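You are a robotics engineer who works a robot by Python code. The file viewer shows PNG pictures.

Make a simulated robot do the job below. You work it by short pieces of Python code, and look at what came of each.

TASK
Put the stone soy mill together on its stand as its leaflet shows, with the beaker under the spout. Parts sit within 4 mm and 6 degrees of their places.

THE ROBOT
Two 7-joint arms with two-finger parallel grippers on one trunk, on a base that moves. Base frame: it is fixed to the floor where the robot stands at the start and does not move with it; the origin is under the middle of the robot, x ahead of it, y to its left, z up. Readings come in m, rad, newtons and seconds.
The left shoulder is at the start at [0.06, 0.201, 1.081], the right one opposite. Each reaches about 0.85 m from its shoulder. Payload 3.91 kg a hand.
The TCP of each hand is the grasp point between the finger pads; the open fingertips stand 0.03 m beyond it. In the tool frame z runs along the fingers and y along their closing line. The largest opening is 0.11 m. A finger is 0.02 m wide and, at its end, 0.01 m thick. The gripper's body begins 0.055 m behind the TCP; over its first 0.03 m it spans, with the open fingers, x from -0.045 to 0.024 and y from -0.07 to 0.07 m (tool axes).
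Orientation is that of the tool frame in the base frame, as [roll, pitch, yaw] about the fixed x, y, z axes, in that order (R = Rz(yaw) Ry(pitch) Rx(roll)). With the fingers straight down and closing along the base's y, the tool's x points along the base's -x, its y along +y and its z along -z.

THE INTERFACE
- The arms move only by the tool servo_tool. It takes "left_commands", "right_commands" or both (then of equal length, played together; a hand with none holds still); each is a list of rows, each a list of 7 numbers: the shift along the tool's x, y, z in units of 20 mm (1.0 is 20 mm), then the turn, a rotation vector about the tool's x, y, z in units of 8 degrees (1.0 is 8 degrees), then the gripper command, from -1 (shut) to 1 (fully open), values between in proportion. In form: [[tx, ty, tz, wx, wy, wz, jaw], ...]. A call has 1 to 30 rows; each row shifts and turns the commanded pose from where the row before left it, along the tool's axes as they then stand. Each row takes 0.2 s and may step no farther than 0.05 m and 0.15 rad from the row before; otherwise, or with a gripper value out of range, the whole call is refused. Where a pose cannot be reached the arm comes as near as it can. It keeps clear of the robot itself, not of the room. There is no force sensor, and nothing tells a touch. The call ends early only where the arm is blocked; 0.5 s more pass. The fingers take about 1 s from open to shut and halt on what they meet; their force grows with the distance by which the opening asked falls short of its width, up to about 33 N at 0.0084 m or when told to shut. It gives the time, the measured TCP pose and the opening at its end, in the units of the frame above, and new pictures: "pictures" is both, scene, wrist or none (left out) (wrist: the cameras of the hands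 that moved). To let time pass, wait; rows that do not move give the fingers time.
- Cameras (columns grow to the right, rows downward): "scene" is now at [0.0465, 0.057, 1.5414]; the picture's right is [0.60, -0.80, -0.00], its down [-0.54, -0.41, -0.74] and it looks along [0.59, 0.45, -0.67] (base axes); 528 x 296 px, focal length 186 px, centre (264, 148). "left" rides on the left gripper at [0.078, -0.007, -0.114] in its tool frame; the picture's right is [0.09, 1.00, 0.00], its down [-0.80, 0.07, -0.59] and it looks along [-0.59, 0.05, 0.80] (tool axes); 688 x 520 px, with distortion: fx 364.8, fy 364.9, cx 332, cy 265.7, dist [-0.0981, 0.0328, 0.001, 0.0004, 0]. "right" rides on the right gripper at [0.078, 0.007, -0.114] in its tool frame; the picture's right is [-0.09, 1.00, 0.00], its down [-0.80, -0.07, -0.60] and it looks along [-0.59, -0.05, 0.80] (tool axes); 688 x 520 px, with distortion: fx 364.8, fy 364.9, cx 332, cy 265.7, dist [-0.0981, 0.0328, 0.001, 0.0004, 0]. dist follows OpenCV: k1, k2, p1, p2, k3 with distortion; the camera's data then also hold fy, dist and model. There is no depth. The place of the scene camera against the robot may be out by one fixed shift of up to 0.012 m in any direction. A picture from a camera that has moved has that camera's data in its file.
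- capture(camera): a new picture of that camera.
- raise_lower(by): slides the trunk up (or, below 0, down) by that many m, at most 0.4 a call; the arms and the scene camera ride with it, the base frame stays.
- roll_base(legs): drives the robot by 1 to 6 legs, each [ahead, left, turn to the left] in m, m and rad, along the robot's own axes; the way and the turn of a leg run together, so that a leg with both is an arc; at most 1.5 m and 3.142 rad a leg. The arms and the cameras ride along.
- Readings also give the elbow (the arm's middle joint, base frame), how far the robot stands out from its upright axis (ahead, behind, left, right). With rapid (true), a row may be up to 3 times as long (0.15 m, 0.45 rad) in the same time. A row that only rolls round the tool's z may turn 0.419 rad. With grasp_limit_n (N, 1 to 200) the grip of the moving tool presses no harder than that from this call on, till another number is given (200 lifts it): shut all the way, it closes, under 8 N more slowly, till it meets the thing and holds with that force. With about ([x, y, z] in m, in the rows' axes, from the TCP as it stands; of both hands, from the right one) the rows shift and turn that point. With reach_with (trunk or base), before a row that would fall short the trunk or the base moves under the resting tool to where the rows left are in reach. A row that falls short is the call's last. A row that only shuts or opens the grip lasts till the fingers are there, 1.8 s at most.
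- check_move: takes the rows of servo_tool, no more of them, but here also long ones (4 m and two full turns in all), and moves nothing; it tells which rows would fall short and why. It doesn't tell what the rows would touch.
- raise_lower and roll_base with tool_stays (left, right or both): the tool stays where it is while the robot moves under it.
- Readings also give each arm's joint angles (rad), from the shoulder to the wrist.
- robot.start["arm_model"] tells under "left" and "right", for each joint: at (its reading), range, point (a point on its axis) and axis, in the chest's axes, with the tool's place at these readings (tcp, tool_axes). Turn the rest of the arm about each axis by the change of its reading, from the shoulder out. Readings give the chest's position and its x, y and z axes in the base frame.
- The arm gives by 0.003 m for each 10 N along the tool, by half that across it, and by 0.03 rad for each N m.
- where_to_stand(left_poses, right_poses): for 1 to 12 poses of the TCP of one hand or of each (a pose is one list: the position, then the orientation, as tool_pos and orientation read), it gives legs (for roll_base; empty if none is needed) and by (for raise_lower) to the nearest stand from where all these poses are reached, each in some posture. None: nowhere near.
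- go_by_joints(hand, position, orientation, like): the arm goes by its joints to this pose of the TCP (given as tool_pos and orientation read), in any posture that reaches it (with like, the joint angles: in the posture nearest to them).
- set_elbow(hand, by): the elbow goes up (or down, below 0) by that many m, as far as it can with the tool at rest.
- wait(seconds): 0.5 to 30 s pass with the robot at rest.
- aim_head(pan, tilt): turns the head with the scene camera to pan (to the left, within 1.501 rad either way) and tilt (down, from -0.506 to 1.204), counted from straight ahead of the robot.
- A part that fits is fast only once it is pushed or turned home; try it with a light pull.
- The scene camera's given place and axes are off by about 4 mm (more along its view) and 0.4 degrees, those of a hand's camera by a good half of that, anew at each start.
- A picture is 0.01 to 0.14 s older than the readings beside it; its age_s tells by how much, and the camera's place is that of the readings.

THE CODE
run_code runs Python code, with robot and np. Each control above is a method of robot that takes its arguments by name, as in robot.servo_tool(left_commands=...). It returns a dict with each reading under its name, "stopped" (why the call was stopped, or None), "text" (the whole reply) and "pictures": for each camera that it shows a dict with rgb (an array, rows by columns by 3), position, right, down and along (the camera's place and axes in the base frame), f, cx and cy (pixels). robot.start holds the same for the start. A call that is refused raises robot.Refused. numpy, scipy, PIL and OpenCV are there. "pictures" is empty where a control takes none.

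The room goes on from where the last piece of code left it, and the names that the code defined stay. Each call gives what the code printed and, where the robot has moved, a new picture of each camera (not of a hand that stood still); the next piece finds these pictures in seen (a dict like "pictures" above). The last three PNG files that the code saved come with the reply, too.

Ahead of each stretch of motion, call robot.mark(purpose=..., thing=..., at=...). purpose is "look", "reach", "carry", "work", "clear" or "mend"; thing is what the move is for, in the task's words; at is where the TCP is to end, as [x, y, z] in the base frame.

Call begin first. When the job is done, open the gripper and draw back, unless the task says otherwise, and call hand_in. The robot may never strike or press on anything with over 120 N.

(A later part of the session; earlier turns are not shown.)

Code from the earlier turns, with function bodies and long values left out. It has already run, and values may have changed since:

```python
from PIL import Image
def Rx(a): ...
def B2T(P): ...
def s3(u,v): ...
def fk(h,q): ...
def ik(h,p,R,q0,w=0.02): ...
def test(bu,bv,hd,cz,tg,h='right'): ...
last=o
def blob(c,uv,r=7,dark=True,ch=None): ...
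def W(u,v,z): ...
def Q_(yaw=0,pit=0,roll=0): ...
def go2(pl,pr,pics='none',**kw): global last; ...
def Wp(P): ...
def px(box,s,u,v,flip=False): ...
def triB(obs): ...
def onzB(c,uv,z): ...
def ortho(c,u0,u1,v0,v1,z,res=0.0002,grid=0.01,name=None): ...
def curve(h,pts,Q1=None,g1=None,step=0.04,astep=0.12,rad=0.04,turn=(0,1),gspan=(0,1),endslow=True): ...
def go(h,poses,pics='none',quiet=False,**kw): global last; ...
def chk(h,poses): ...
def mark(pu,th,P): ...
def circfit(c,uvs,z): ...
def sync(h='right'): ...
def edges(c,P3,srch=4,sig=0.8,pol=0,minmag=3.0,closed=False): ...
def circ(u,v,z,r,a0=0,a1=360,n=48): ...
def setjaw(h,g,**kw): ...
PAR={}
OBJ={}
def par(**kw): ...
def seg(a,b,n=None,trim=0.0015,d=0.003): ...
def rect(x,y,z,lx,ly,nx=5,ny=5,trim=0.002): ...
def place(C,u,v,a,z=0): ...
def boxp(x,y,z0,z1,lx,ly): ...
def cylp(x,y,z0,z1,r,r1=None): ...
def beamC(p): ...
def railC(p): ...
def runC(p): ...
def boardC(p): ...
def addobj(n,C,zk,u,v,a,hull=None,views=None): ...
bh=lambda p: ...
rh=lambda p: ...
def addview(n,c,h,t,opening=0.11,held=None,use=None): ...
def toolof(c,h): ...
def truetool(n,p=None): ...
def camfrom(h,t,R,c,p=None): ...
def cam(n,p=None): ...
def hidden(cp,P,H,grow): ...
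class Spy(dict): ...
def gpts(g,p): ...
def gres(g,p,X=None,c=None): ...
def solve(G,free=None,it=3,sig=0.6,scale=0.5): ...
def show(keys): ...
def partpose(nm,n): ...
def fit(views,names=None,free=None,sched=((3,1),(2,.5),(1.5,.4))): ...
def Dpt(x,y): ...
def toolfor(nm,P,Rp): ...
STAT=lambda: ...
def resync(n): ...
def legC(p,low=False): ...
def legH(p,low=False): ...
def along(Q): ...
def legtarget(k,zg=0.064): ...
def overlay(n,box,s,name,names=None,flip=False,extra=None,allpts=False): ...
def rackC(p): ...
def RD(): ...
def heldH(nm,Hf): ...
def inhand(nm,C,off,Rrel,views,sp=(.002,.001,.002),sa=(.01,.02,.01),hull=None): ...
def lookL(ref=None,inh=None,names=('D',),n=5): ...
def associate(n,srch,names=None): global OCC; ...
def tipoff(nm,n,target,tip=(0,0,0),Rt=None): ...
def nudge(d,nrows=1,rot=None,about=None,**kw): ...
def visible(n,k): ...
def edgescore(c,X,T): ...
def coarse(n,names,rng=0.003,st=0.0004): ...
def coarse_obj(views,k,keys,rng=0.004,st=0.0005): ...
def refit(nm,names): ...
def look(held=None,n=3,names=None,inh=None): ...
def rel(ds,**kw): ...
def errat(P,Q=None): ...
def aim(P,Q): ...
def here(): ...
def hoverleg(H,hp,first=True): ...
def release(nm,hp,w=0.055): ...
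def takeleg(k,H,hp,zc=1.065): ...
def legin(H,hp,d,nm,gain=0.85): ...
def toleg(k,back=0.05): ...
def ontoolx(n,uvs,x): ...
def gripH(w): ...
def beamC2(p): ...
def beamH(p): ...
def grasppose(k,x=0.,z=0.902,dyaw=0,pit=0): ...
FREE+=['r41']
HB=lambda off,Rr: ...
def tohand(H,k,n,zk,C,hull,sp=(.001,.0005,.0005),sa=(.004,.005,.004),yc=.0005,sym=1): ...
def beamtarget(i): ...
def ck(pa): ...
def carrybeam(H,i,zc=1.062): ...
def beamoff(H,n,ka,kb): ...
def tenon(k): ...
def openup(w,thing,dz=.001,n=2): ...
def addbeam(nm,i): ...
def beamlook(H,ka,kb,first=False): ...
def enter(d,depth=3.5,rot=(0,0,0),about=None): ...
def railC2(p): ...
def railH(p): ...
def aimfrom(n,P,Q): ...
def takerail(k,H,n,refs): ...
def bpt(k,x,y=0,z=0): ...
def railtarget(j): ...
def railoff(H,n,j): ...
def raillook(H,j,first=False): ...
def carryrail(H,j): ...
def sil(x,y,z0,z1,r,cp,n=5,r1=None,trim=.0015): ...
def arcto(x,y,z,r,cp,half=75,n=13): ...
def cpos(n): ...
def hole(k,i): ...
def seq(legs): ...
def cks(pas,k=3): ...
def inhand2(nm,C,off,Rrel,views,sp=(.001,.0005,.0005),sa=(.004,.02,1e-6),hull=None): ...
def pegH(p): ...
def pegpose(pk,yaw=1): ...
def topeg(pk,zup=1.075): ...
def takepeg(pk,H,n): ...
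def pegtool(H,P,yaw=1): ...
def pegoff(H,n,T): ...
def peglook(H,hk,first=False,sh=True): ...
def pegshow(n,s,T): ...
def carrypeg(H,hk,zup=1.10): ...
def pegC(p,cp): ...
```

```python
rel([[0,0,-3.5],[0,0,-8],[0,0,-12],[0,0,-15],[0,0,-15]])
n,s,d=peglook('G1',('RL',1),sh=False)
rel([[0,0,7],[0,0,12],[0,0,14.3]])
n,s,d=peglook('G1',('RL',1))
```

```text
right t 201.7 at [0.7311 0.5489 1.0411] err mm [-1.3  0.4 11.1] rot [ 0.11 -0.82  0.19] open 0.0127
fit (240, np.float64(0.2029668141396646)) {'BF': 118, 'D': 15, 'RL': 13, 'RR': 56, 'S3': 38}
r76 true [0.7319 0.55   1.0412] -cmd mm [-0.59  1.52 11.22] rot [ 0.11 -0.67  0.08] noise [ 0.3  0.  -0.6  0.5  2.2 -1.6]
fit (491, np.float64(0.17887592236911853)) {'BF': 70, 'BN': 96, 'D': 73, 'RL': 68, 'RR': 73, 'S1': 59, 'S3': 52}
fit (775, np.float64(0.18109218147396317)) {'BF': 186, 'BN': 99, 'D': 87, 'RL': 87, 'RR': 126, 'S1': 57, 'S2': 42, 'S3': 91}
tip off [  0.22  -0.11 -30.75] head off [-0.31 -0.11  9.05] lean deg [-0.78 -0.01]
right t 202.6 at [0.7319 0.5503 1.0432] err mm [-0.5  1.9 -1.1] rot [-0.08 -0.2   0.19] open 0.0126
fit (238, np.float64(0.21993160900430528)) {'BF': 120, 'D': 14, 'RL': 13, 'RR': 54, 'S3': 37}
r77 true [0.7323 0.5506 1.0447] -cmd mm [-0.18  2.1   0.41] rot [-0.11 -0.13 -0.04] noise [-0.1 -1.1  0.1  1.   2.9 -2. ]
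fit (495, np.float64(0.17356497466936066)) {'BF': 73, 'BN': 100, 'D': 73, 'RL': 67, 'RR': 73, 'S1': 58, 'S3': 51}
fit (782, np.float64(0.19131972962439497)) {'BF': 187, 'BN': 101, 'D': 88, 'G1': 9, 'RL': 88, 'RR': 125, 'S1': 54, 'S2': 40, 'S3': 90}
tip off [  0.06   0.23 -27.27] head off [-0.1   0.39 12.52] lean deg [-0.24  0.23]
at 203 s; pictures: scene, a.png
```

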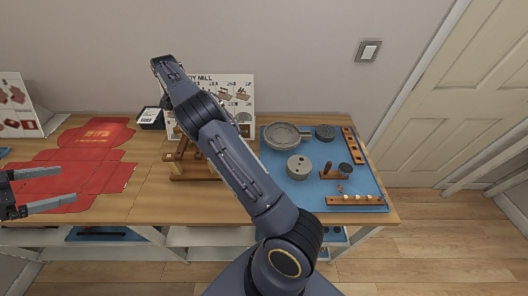

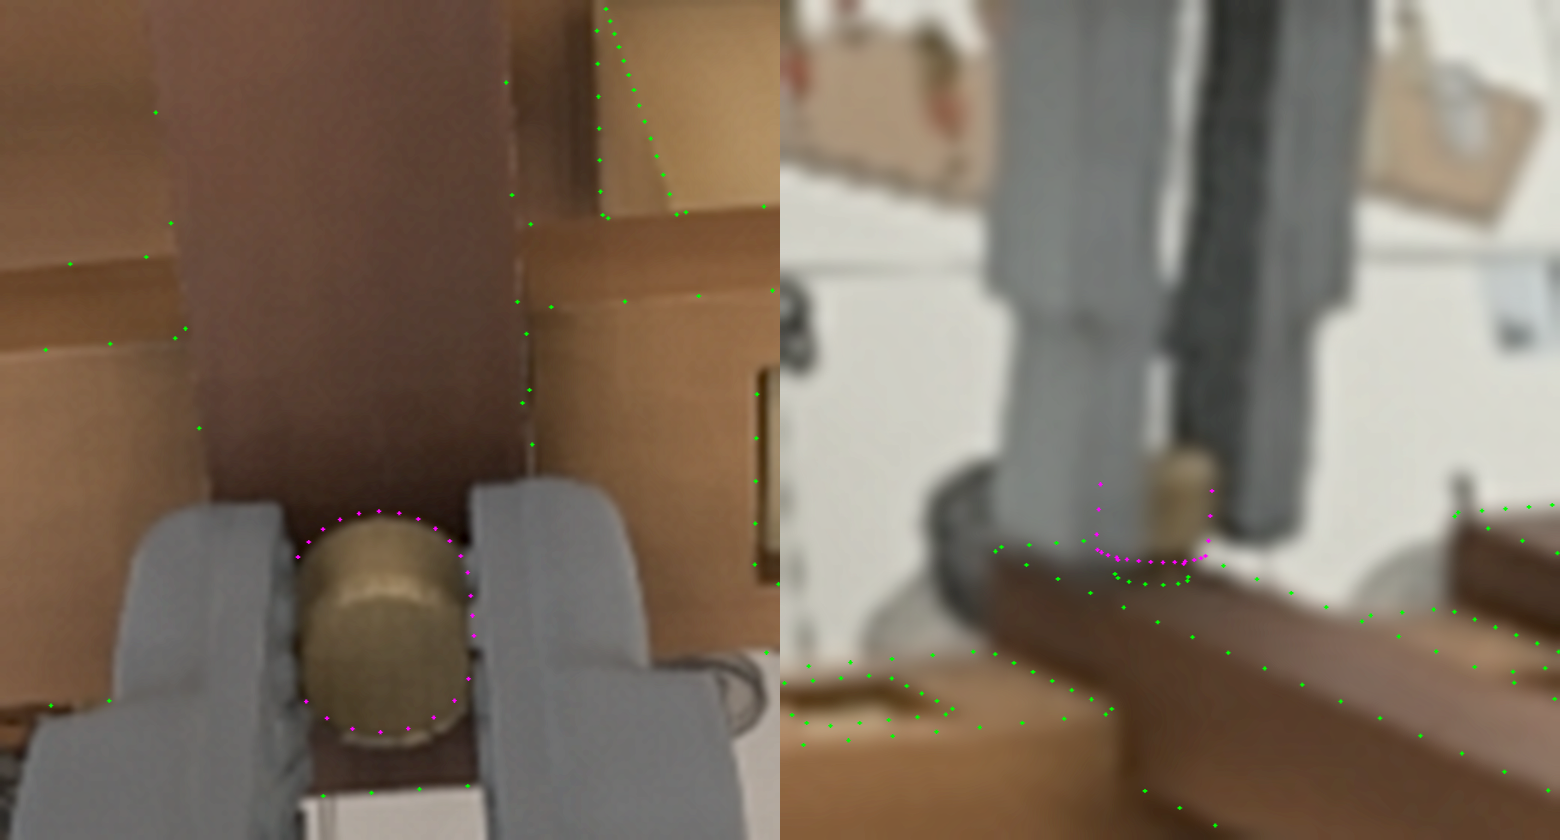

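```python
rel([[0,0,-2.5],[0,0,-4.5]])
def seatpeg(nm,hk):
    T=hole(*hk);par(**{nm+'u':(T[0],.0006),nm+'v':(T[1],.0006)})
    def f(p,n,k=nm):
        x,y=p[k+'u'],p[k+'v'];cp=cpos(n);z=p['Rz_'];a0=np.degrees(np.arctan2(cp[1]-y,cp[0]-x))
        return [circ(x,y,z+.0096,p['pgR'],a0+100,a0+260,9)]+sil(x,y,z,z+.01,p['pgR'],cp,3)+[arcto(x,y,z+.0006,p['pgR'],cp,70,9)]
    OBJ[nm]=dict(f=f,pv=True,hull=lambda p,n,k=nm:[cylp(p[k+'u'],p[k+'v'],p['Rz_'],p['Rz_']+.01,.007)],t=[last['clock']-.2,1e9])
openup(.028,'peg',dz=.002);seatpeg('Q1',('RL',1))
n=topeg('P2',1.08)
s=lookL(n,None,['D','S1','S3','BN','BF','RL','RR']);overlay(s,(240,70,440,190),6,'b.png',flip=True)
```

```text
right t 203.1 at [0.7321 0.5491 1.0392] err mm [-0.4  0.6 -0.6] rot [-0.08 -0.26  0.02] open 0.0126
right t 204.1 at [0.7311 0.5483 1.0415] err mm [-1.4 -0.1 -0.3] rot [-0.08 -0.26  0.02] open 0.0287
right t 209.1 at [ 0.4647 -0.0509  0.9577] err mm [-0.8  2.7 -1.9] rot [ 0.03 -0.29 -0.21] open 0.0287
20 [-0.216, -1.094, -1.11, 2.166, -1.213, 1.436, 0.225]
fit (196, np.float64(0.21309945820631548)) {'P2': 37, 'P3': 36, 'P4': 39, 'PR': 46, 'WA': 38}
r78 true [ 0.4643 -0.0512  0.9589] -cmd mm [-1.26  2.36 -0.68] rot [-0.24 -0.29 -0.23] noise [-0.5 -0.1 -0.2  0.4  2.1 -0.5]
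fit (518, np.float64(0.18073476164980878)) {'BF': 74, 'BN': 101, 'D': 77, 'RL': 77, 'RR': 76, 'S1': 59, 'S3': 54}
at 209 s; pictures: scene, right, a.png, b.png
```

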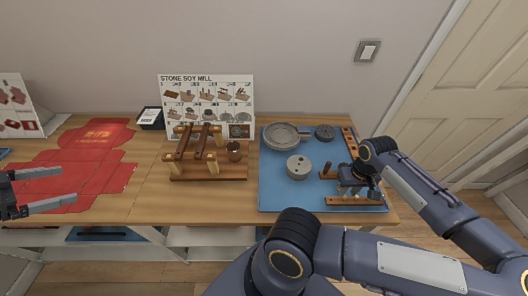

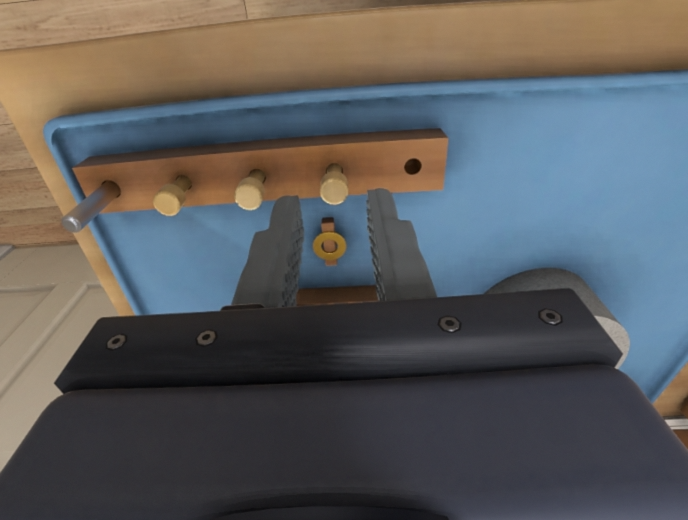

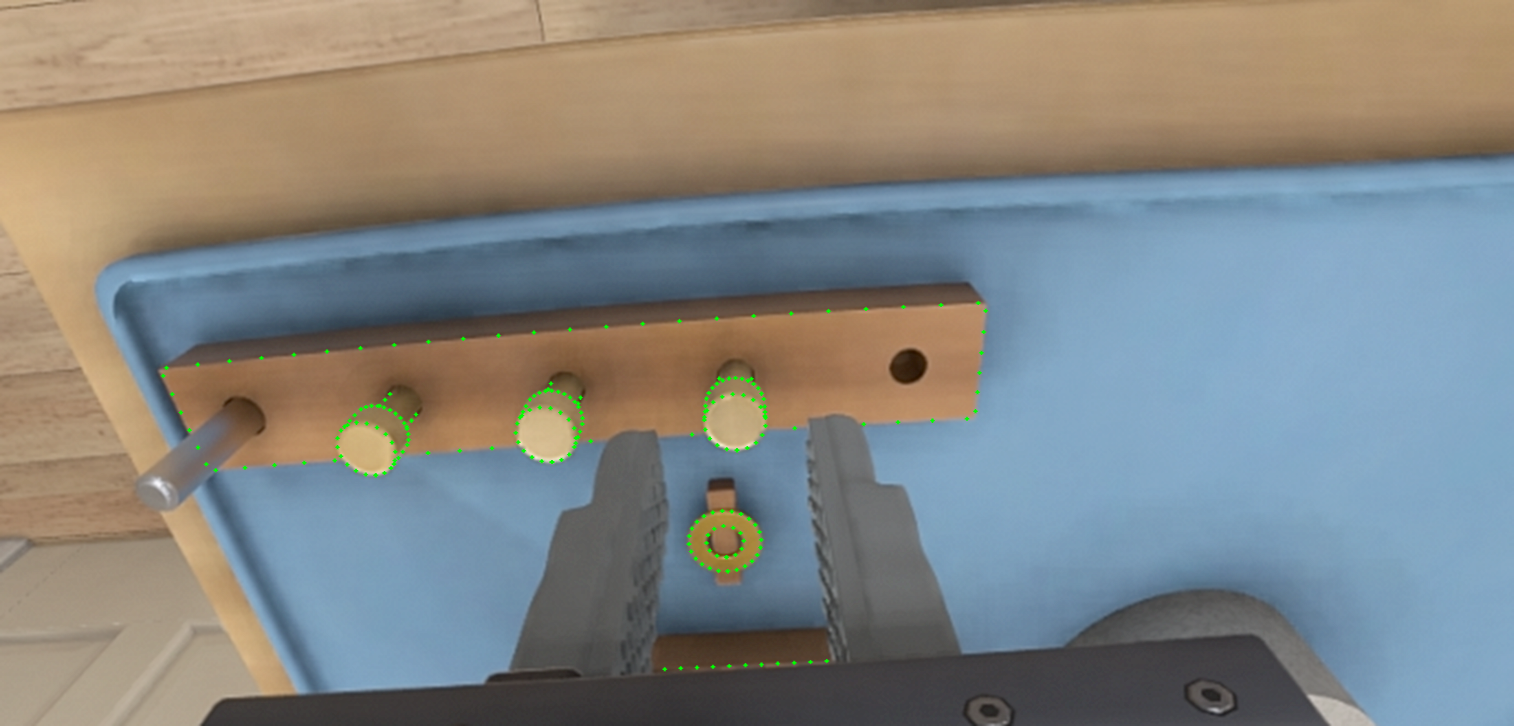

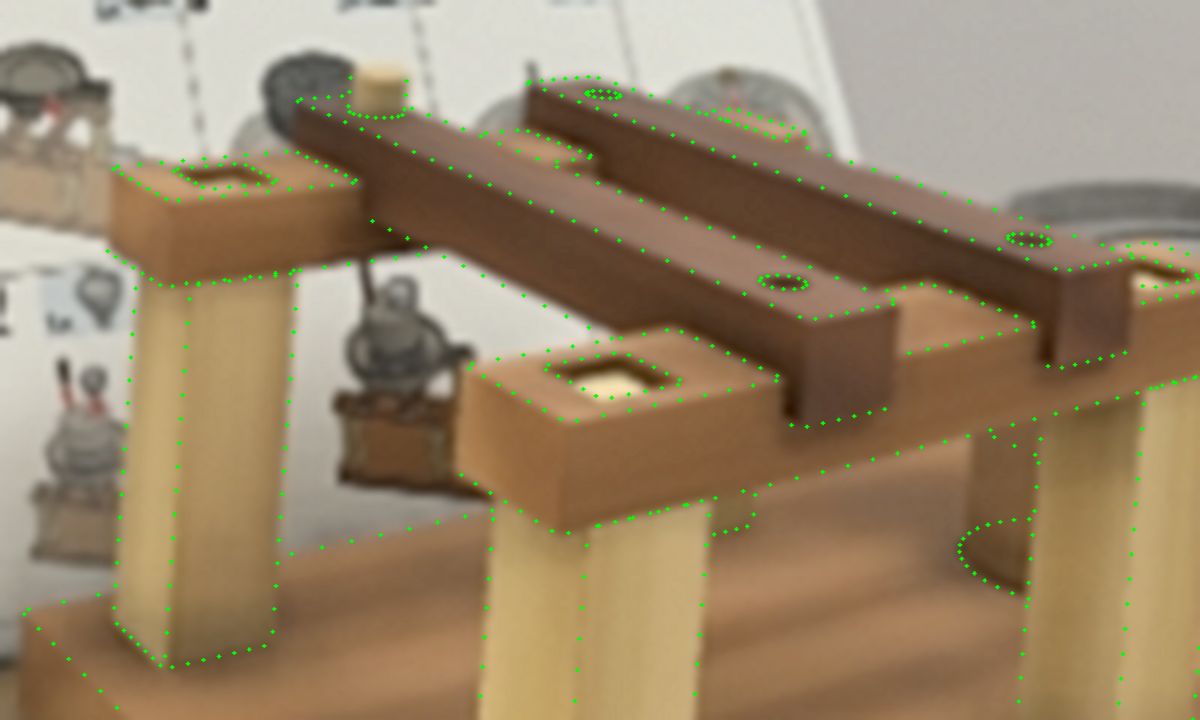

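```python
n=takepeg('P2','G2',n)
if not .011<last['right_opening']<.0145: raise Exception('grip')
T=carrypeg('G2',('RR',1))
n,s,d=peglook('G2',('RR',1),first=['RRu','RRv','RRa']);FREE.append(n);show([x for x in PAR if x[:2]=='G2']+['RRu','RRv','RRa'])
print((hole('RR',1)-railtarget(-1)[3])*1000)
```

```text
right t 211.0 at [ 0.4635 -0.0516  0.9348] err mm [-1.6  2.3  0.4] rot [-0.09 -0.29 -0.26] open 0.0122
fit (144, np.float64(0.24145394453595118)) {'P3': 34, 'P4': 41, 'PR': 45, 'WA': 24}
r79 true [ 0.4635 -0.0519  0.9343] -cmd mm [-1.58  1.97 -0.06] rot [-0.09 -0.1  -0.21] noise [-0.7  0.7  0.3 -0.1  0.9  0.7]
off [-0.2889  0.7437 22.8186]
fit (16, np.float64(0.17238749773599815)) {'G2': 16}
G2p0=0.18±0.16  G2r0=-1.00±3.84  G2p1=0.60±0.14  G2r1=-2.38±19.45  G2p2=22.82±0.13  G2r2=-0.00±0.00
22
right t 215.8 at [0.7328 0.4777 1.0791] err mm [-1.2 -0.  -0.2] rot [-0.01 -0.32  0.04] open 0.0122
[-0.206, 0.827, -0.817, 0.88, 0.246, 1.484, 0.452]
fit (232, np.float64(0.24655165487525807)) {'BF': 111, 'D': 19, 'RL': 37, 'RR': 21, 'S3': 10, 'S4': 34}
r80 true [0.733  0.4776 1.0796] -cmd mm [-0.97 -0.1   0.33] rot [-0.03 -0.26 -0.17] noise [ 1.1 -0.   0.3  0.6  0.4 -1.6]
fit (513, np.float64(0.1747753077744356)) {'BF': 74, 'BN': 99, 'D': 75, 'RL': 77, 'RR': 77, 'S1': 58, 'S3': 53}
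fit (848, np.float64(0.1909594445415714)) {'BF': 173, 'BN': 104, 'D': 93, 'G2': 59, 'RL': 121, 'RR': 93, 'S1': 54, 'S2': 54, 'S3': 63, 'S4': 34}
tip off [-0.69 -1.64  6.18] head off [-0.58 -1.66 45.98] lean deg [ 0.17 -0.03]
G2p0=-0.07±0.22  G2r0=-1.48±3.64  G2p1=0.65±0.13  G2r1=0.58±7.06  G2p2=22.82±0.13  G2r2=-0.00±0.00  RRu=658.68±0.23  RRv=478.73±0.15  RRa=0.89±0.17
[-0.1295 -0.6067 -0.0601]
at 216 s; pictures: scene, right, a.png
```

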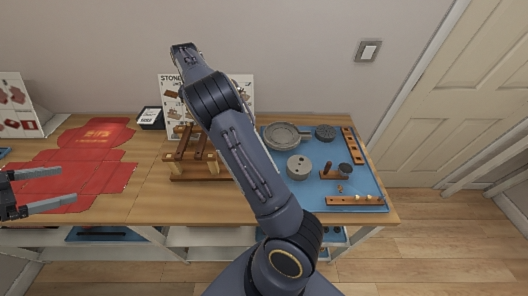

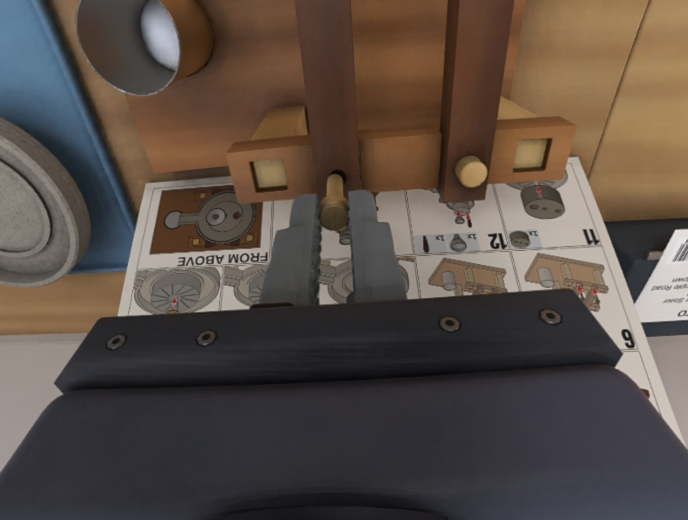

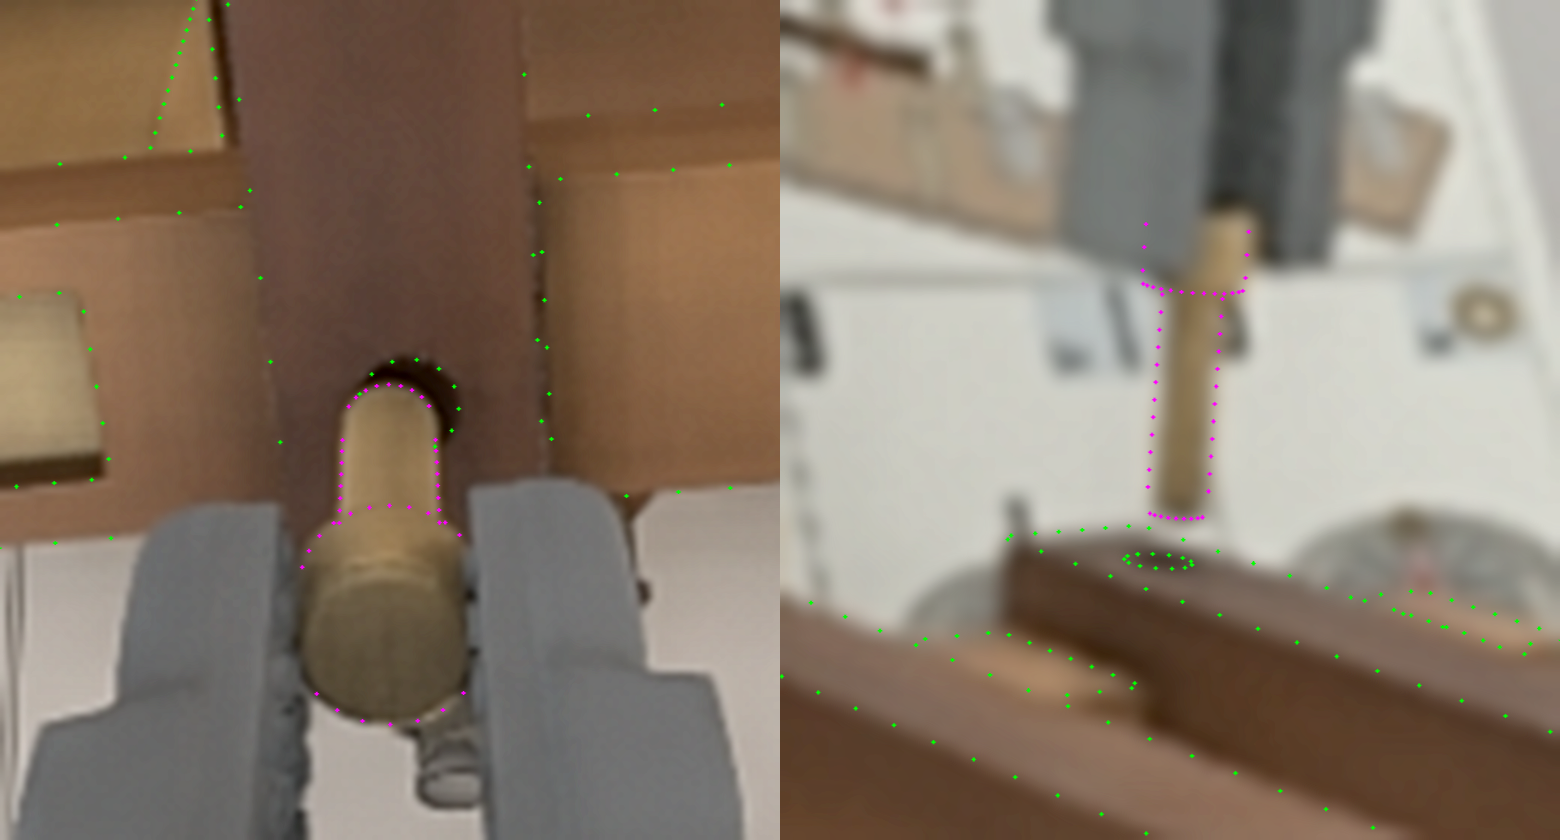

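```python
def lower(H,hk,d,gain=.7,h=1.6):
    c=-gain*d[:2];z=d[2]-h;rel([[*c,-z*.5],[*c,-z]])
    n,s,d=peglook(H,hk);FREE.append(n);return n,s,d
def start(H,hk,d,gain=.65,depth=3):
    c=-gain*d[:2];rel([[*c,-(d[2]-1.2)*.6],[*c,-(d[2]-.2)],[*c,-(d[2]+1.2)],[*c,-(d[2]+depth)]])
    return peglook(H,hk)
n,s,d=lower('G2',('RR',1),d)
if np.linalg.norm(d[:2])<1.5: n,s,d=start('G2',('RR',1),d)
```

```text
right t 216.6 at [0.7337 0.4793 1.0749] err mm [-0.7  0.5  0.2] rot [-0.01 -0.38  0.04] open 0.0122
fit (215, np.float64(0.2422035510935329)) {'BF': 111, 'D': 18, 'RL': 36, 'RR': 14, 'S3': 10, 'S4': 26}
r81 true [0.734  0.4791 1.0747] -cmd mm [-0.44  0.22 -0.01] rot [-0.06 -0.41 -0.17] noise [-0.   0.  -0.8  1.6  2.2 -1.9]
fit (508, np.float64(0.1577294920686588)) {'BF': 76, 'BN': 101, 'D': 74, 'RL': 79, 'RR': 66, 'S1': 59, 'S3': 53}
fit (819, np.float64(0.17459771705259344)) {'BF': 173, 'BN': 101, 'D': 92, 'G2': 59, 'RL': 118, 'RR': 83, 'S1': 53, 'S2': 52, 'S3': 61, 'S4': 27}
tip off [ 0.24 -0.25  1.24] head off [ 0.25 -0.26 41.04] lean deg [ 0.01 -0.01]
right t 217.7 at [0.734 0.48  1.07 ] err mm [-0.3  0.9 -0.4] rot [-0.13 -0.32  0.04] open 0.0122
fit (217, np.float64(0.24334626236587265)) {'BF': 110, 'D': 19, 'RL': 36, 'RR': 14, 'S3': 9, 'S4': 29}
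r82 true [0.7351 0.4801 1.0704] -cmd mm [ 0.79  1.1  -0.07] rot [-0.07 -0.15 -0.13] noise [-0.7 -0.2  0.1  0.3  1.9 -1.8]
fit (506, np.float64(0.17383176019607446)) {'BF': 76, 'BN': 100, 'D': 74, 'RL': 77, 'RR': 67, 'S1': 59, 'S3': 53}
fit (814, np.float64(0.1796146406571818)) {'BF': 176, 'BN': 102, 'D': 94, 'G2': 45, 'RL': 119, 'RR': 81, 'S1': 55, 'S2': 51, 'S3': 60, 'S4': 31}
tip off [ 1.02  0.75 -3.04] head off [ 1.2   0.75 36.76] lean deg [ 0.27 -0.01]
at 218 s; pictures: scene, right, a.png
```

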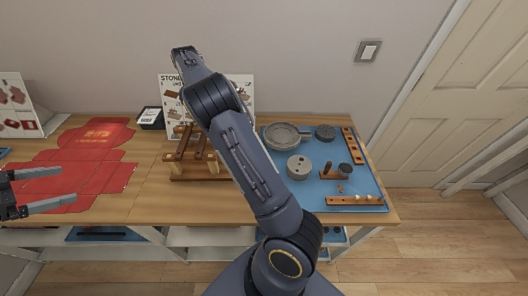

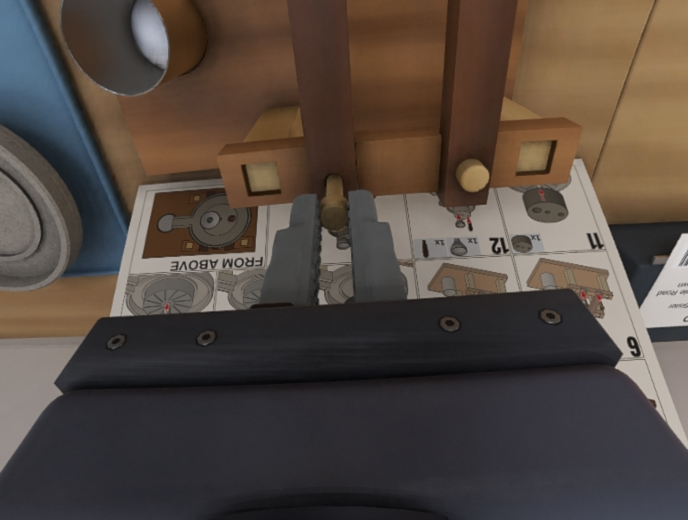

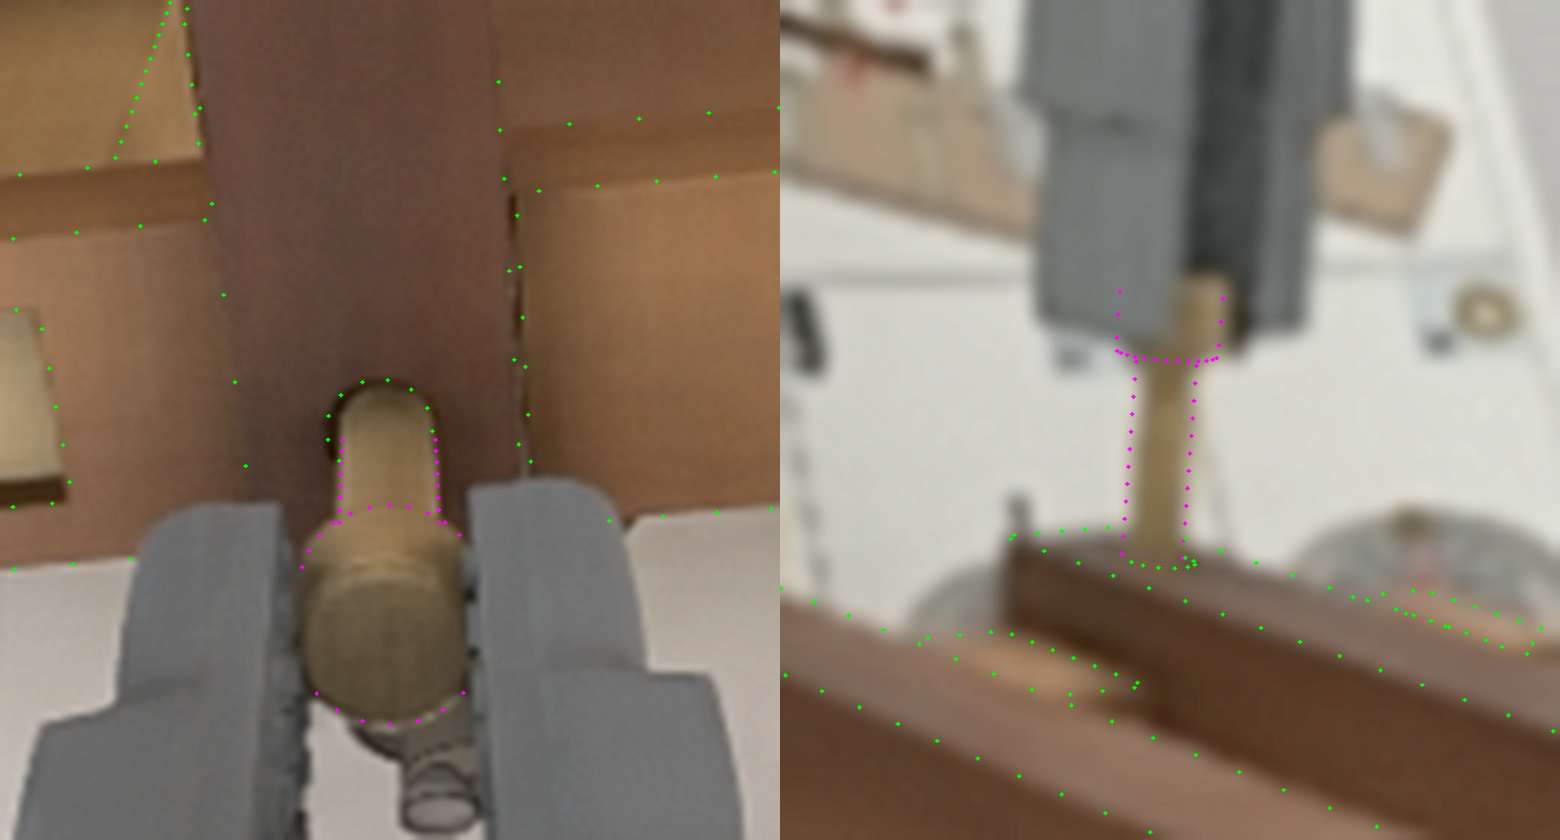

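```python
def through(H,hk,d,gain=.75):
    j=1 if hk[0]=='RL' else -1;b=railtarget(j)[2 if hk[1]<0 else 3];e=d[:2]-(b-hole(*hk))[:2]*1000;c=-gain*e;z=d[2]
    rel([[*(c*.5),-z-8],[*c,-z-14],[*c,-z-18.5],[*c,-z-21],[*c,-z-23.5]]);return peglook(H,hk)
n,s,d=through('G2',('RR',1),d)
```

```text
right t 219.2 at [0.7328 0.4812 1.0484] err mm [-0.8  2.3 -1.6] rot [-0.13 -0.38  0.04] open 0.0122
fit (202, np.float64(0.22312161172319783)) {'BF': 113, 'D': 12, 'RL': 35, 'RR': 7, 'S3': 7, 'S4': 28}
r83 true [0.7336 0.4806 1.0488] -cmd mm [-0.06  1.74 -1.21] rot [-0.05 -0.31 -0.14] noise [ 1.1  0.7  1.2  0.6  1.5 -0. ]
fit (498, np.float64(0.17206237782566497)) {'BF': 75, 'BN': 102, 'D': 74, 'RL': 76, 'RR': 63, 'S1': 58, 'S3': 50}
fit (747, np.float64(0.16940936958923292)) {'BF': 172, 'BN': 103, 'D': 87, 'G2': 9, 'RL': 117, 'RR': 72, 'S1': 54, 'S2': 52, 'S3': 55, 'S4': 26}
tip off [ -0.31   1.29 -24.62] head off [-0.23  1.27 15.18] lean deg [ 0.12 -0.02]
at 219 s; pictures: scene, right, a.png
```

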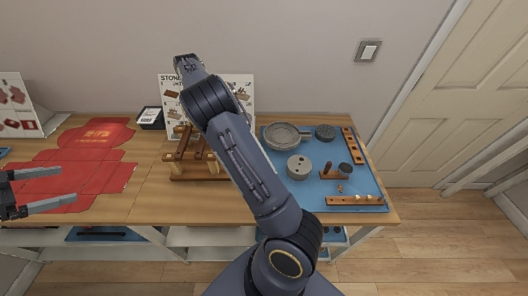

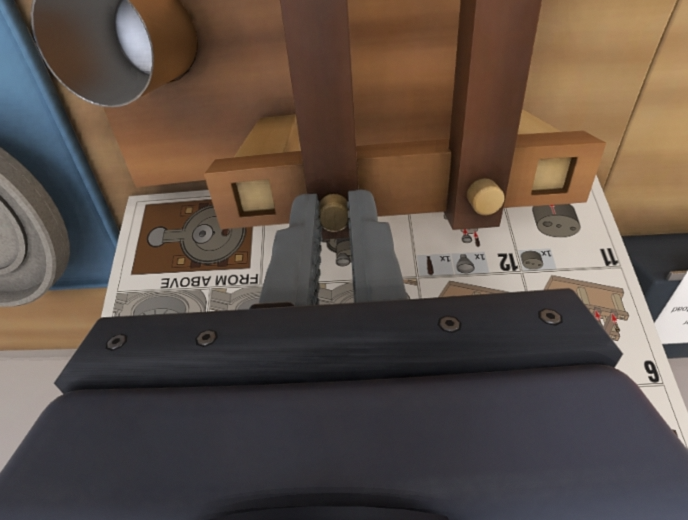

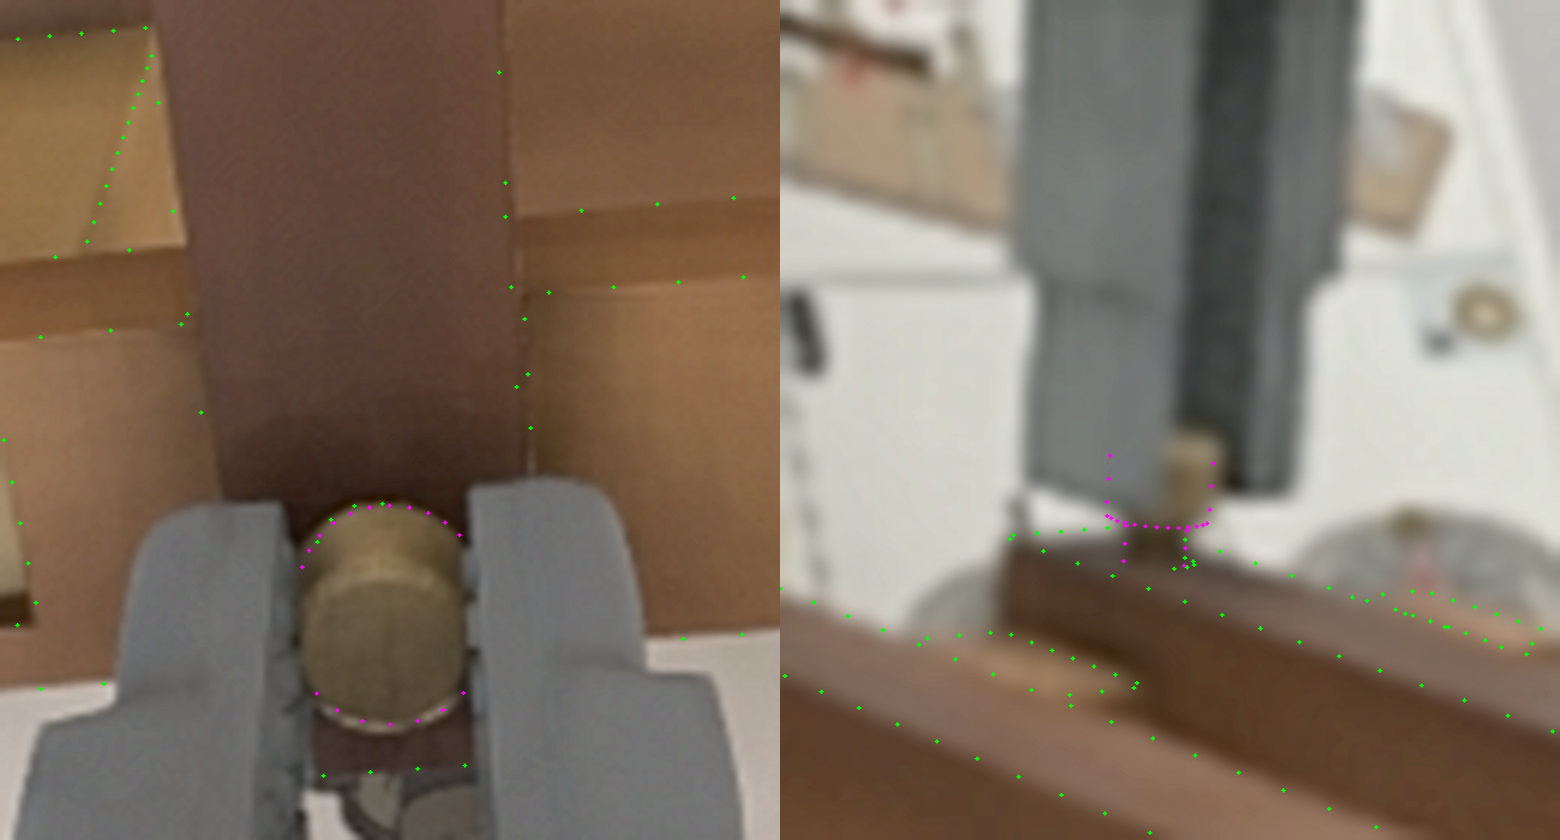

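```python
def home(H,hk,d,Qn):
    mark('work','peg',here()-[0,0,(30+d[2])/1000]);z=-(29.8+d[2])
    rel([[0,0,z*.7],[0,0,z-2],[0,0,z-4.5]]);n,s,d=peglook(H,hk)
    if d[2]>-29: raise Exception('not home')
    openup(.028,'peg',dz=.005);seatpeg(Qn,hk)
home('G2',('RR',1),d,'Q2')
Image.open('a.png').save('c.png')
n=topeg('P3',1.08)
s=lookL(n,None,['D','S1','S3','BN','BF','RL','RR']);overlay(s,(240,70,440,190),6,'b.png',flip=True)
```

```text
right t 219.9 at [0.7329 0.4809 1.043 ] err mm [-0.8  2.   2.7] rot [ 0.17 -0.49  0.03] open 0.0122
fit (198, np.float64(0.20272226811679286)) {'BF': 104, 'D': 13, 'RL': 34, 'RR': 16, 'S3': 7, 'S4': 24}
r84 true [0.734  0.4801 1.0441] -cmd mm [0.35 1.19 3.76] rot [ 0.21 -0.45 -0.03] noise [ 0.  -1.6 -0.7  1.4  1.5 -0.7]
fit (490, np.float64(0.17347526025328802)) {'BF': 74, 'BN': 103, 'D': 74, 'RL': 76, 'RR': 54, 'S1': 59, 'S3': 50}
fit (751, np.float64(0.18146104685688705)) {'BF': 164, 'BN': 103, 'D': 88, 'G2': 9, 'RL': 118, 'RR': 75, 'S1': 57, 'S2': 52, 'S3': 61, 'S4': 24}
tip off [  0.29   1.09 -29.44] head off [ 0.28  0.91 10.36] lean deg [-0.01 -0.26]
right t 220.5 at [0.7342 0.4803 1.0437] err mm [ 0.5  1.4 -1.6] rot [ 0.1   0.08 -0.02] open 0.0284
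right t 225.1 at [ 0.464  -0.0953  0.9549] err mm [-1.   1.  -3.6] rot [ 0.22 -0.14 -0.13] open 0.0284
20 [-0.176, -1.073, -1.183, 2.047, -1.196, 1.396, 0.049]
fit (117, np.float64(0.24133703170055107)) {'P3': 38, 'P4': 31, 'PR': 48}
r85 true [ 0.4643 -0.094   0.956 ] -cmd mm [-0.76  2.42 -2.48] rot [ 0.1  -0.14 -0.09] noise [-0.4 -1.   0.3  0.1  0.7  0.1]
fit (503, np.float64(0.1792897765453872)) {'BF': 73, 'BN': 101, 'D': 77, 'RL': 74, 'RR': 65, 'S1': 59, 'S3': 54}
at 225 s; pictures: scene, right, c.png, a.png, b.png
```

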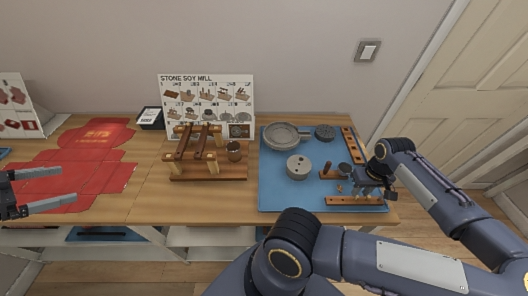

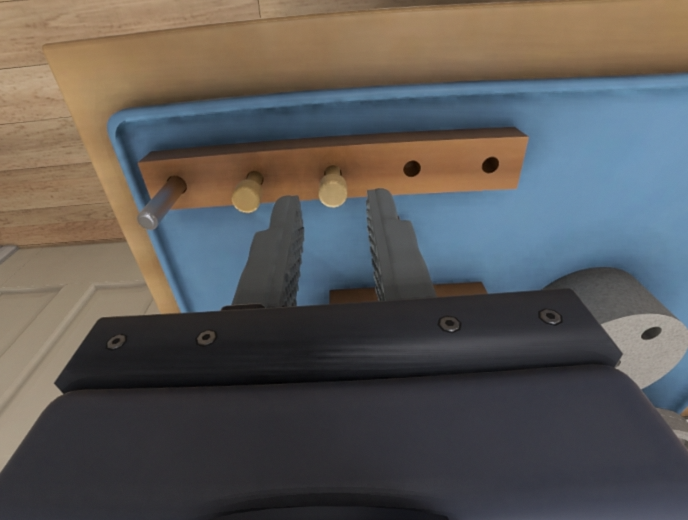

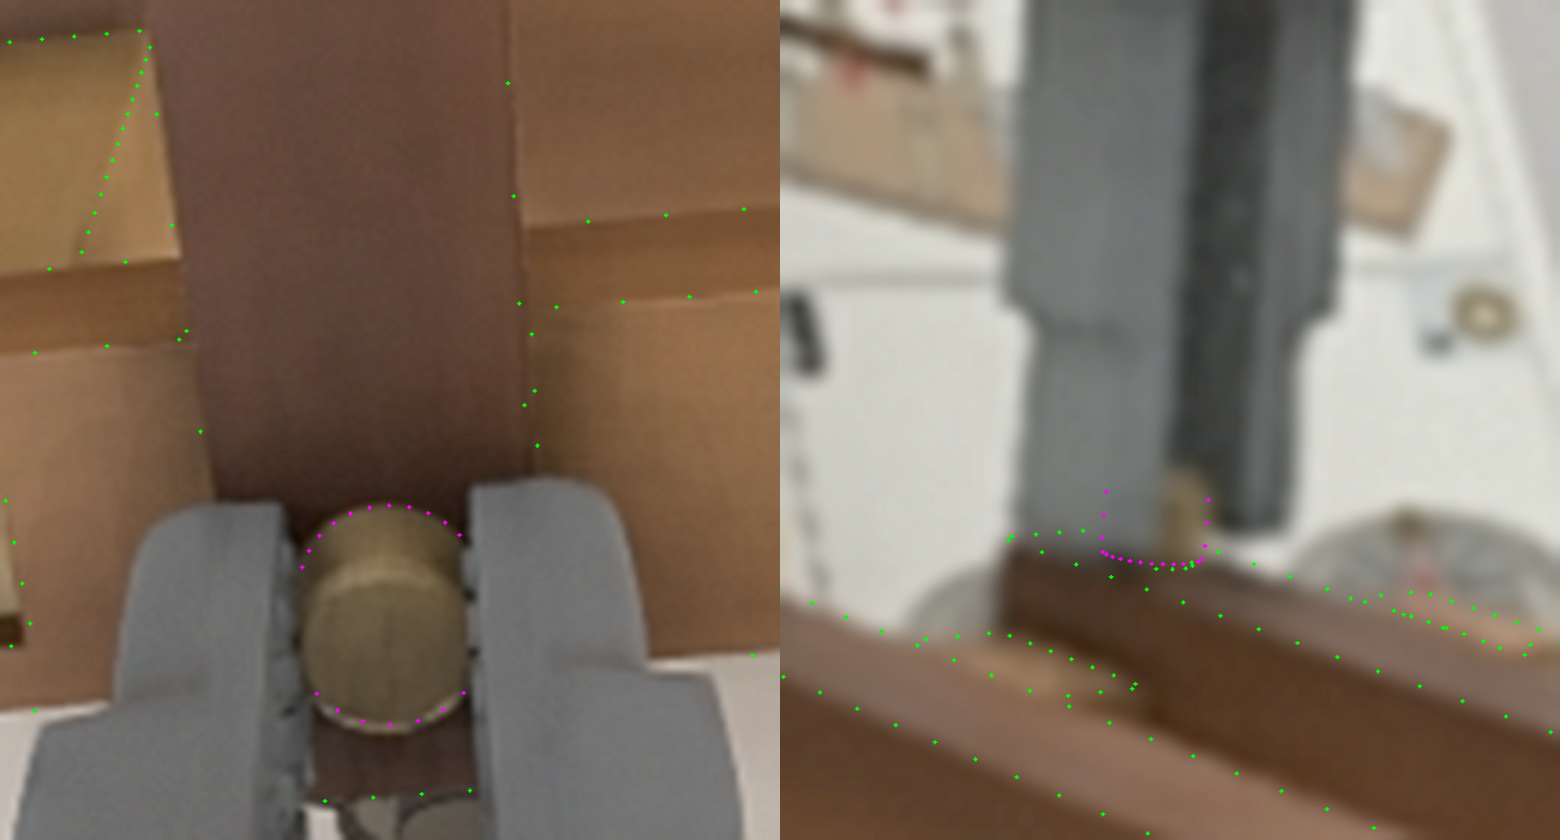

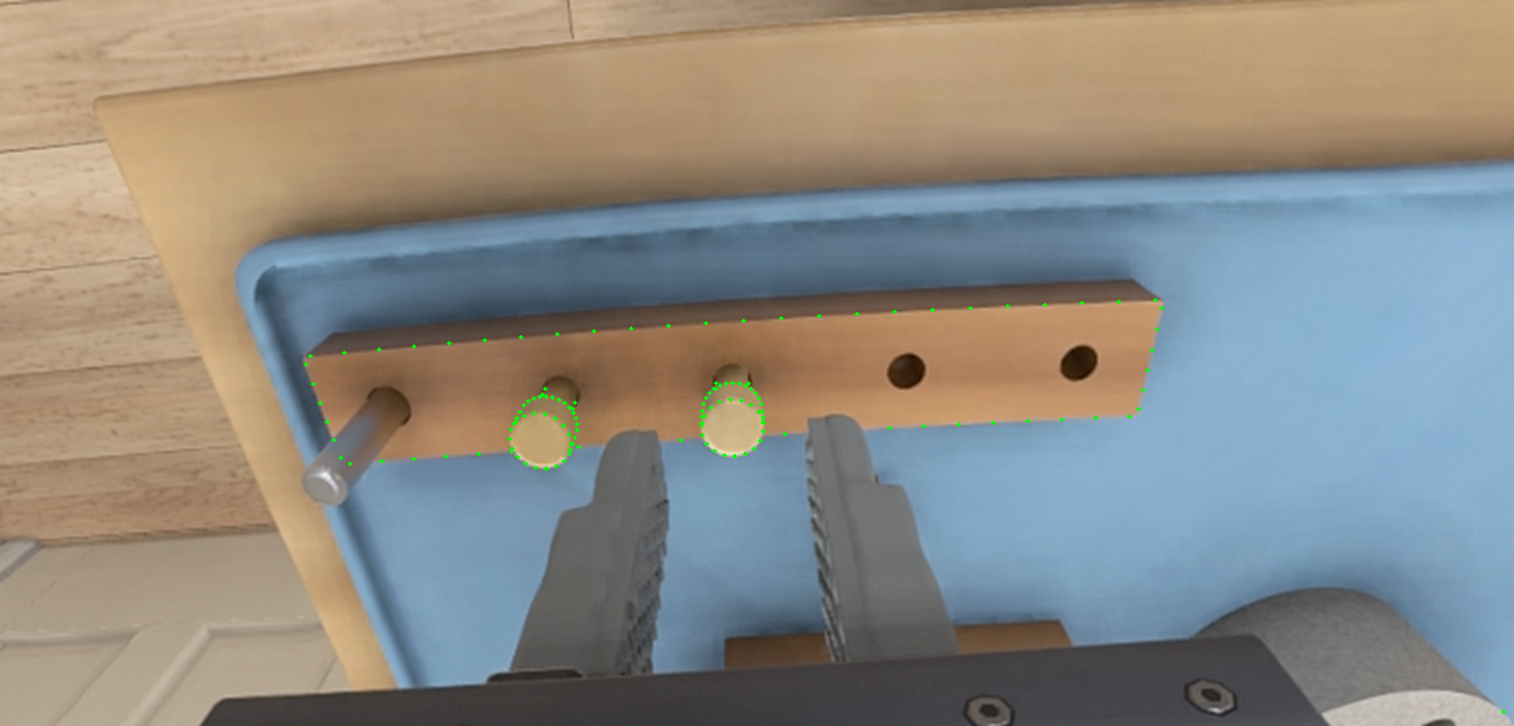

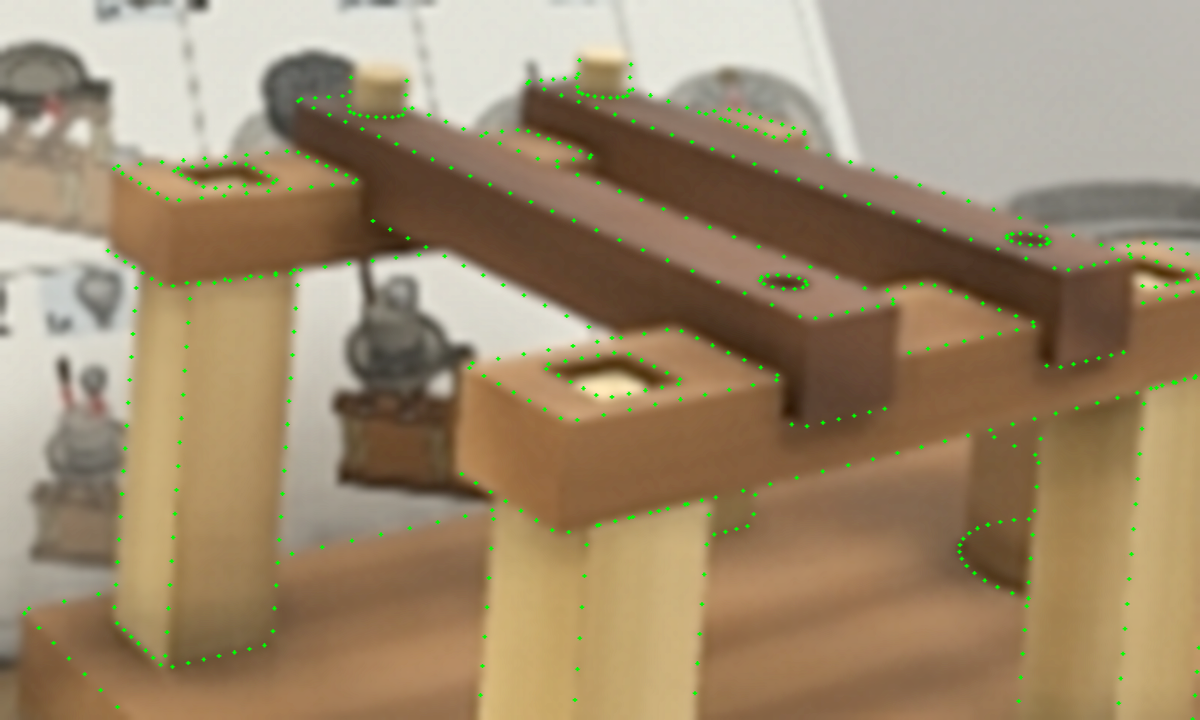

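```python
n=takepeg('P3','G3',n)
if not .011<last['right_opening']<.0145: raise Exception('grip')
T=carrypeg('G3',('RL',-1),1.095)
n,s,d=peglook('G3',('RL',-1),first=['RLu','RLv','RLa','RRu','RRv','RRa']);FREE.append(n);show([x for x in PAR if x[:2]=='G3']+['RLu','RLv','RLa','RRu','RRv','RRa'])
print((hole('RL',-1)-railtarget(1)[2])*1000)
```

```text
right t 227.0 at [ 0.4634 -0.095   0.935 ] err mm [-1.1  1.8 -1.2] rot [-0.1  -0.14 -0.01] open 0.0123
fit (98, np.float64(0.20698097071172228)) {'P4': 37, 'PR': 48, 'WA': 13}
r86 true [ 0.4634 -0.0942  0.9351] -cmd mm [-1.13  2.58 -1.08] rot [-0.16 -0.14 -0.04] noise [-0.1  1.  -0.4  0.6  0.1  0.1]
off [-0.2342  0.3324 23.5984]
fit (16, np.float64(0.21175018643306287)) {'G3': 16}
G3p0=0.21±0.16  G3r0=0.19±3.85  G3p1=0.28±0.14  G3r1=-2.73±19.38  G3p2=23.60±0.00  G3r2=0.00±0.00
23
right t 232.0 at [0.5804 0.5486 1.0775] err mm [-2.5  2.3 -2.5] rot [-0.19 -0.26 -0.03] open 0.0123
[-0.328, 0.627, -0.272, 1.25, -0.194, 1.326, 0.988]
fit (322, np.float64(0.21742862086616893)) {'BN': 113, 'D': 67, 'RL': 19, 'RR': 52, 'S1': 38, 'S2': 33}
r87 true [0.5824 0.5486 1.0782] -cmd mm [-0.42  2.38 -1.81] rot [-0.25 -0.22 -0.07] noise [ 0.3 -0.6  0.4 -2.7 -0.7  0.7]
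fit (481, np.float64(0.17926214496514242)) {'BF': 69, 'BN': 97, 'D': 72, 'RL': 74, 'RR': 57, 'S1': 59, 'S3': 53}
fit (936, np.float64(0.17911066992069527)) {'BF': 65, 'BN': 224, 'D': 139, 'G3': 67, 'RL': 100, 'RR': 114, 'S1': 91, 'S2': 84, 'S3': 52}
tip off [0.18 1.07 3.91] head off [ 0.18  1.24 43.71] lean deg [0.   0.25]
G3p0=-0.19±0.15  G3r0=0.75±3.55  G3p1=0.60±0.12  G3r1=-2.82±5.64  G3p2=23.60±0.00  G3r2=0.00±0.00  RLu=656.85±0.11  RLv=548.60±0.24  RLa=1.03±0.18  RRu=658.29±0.10  RRv=478.77±0.17  RRa=1.12±0.15
[-0.4221 -0.6101 -0.0601]
at 232 s; pictures: scene, right, a.png
```

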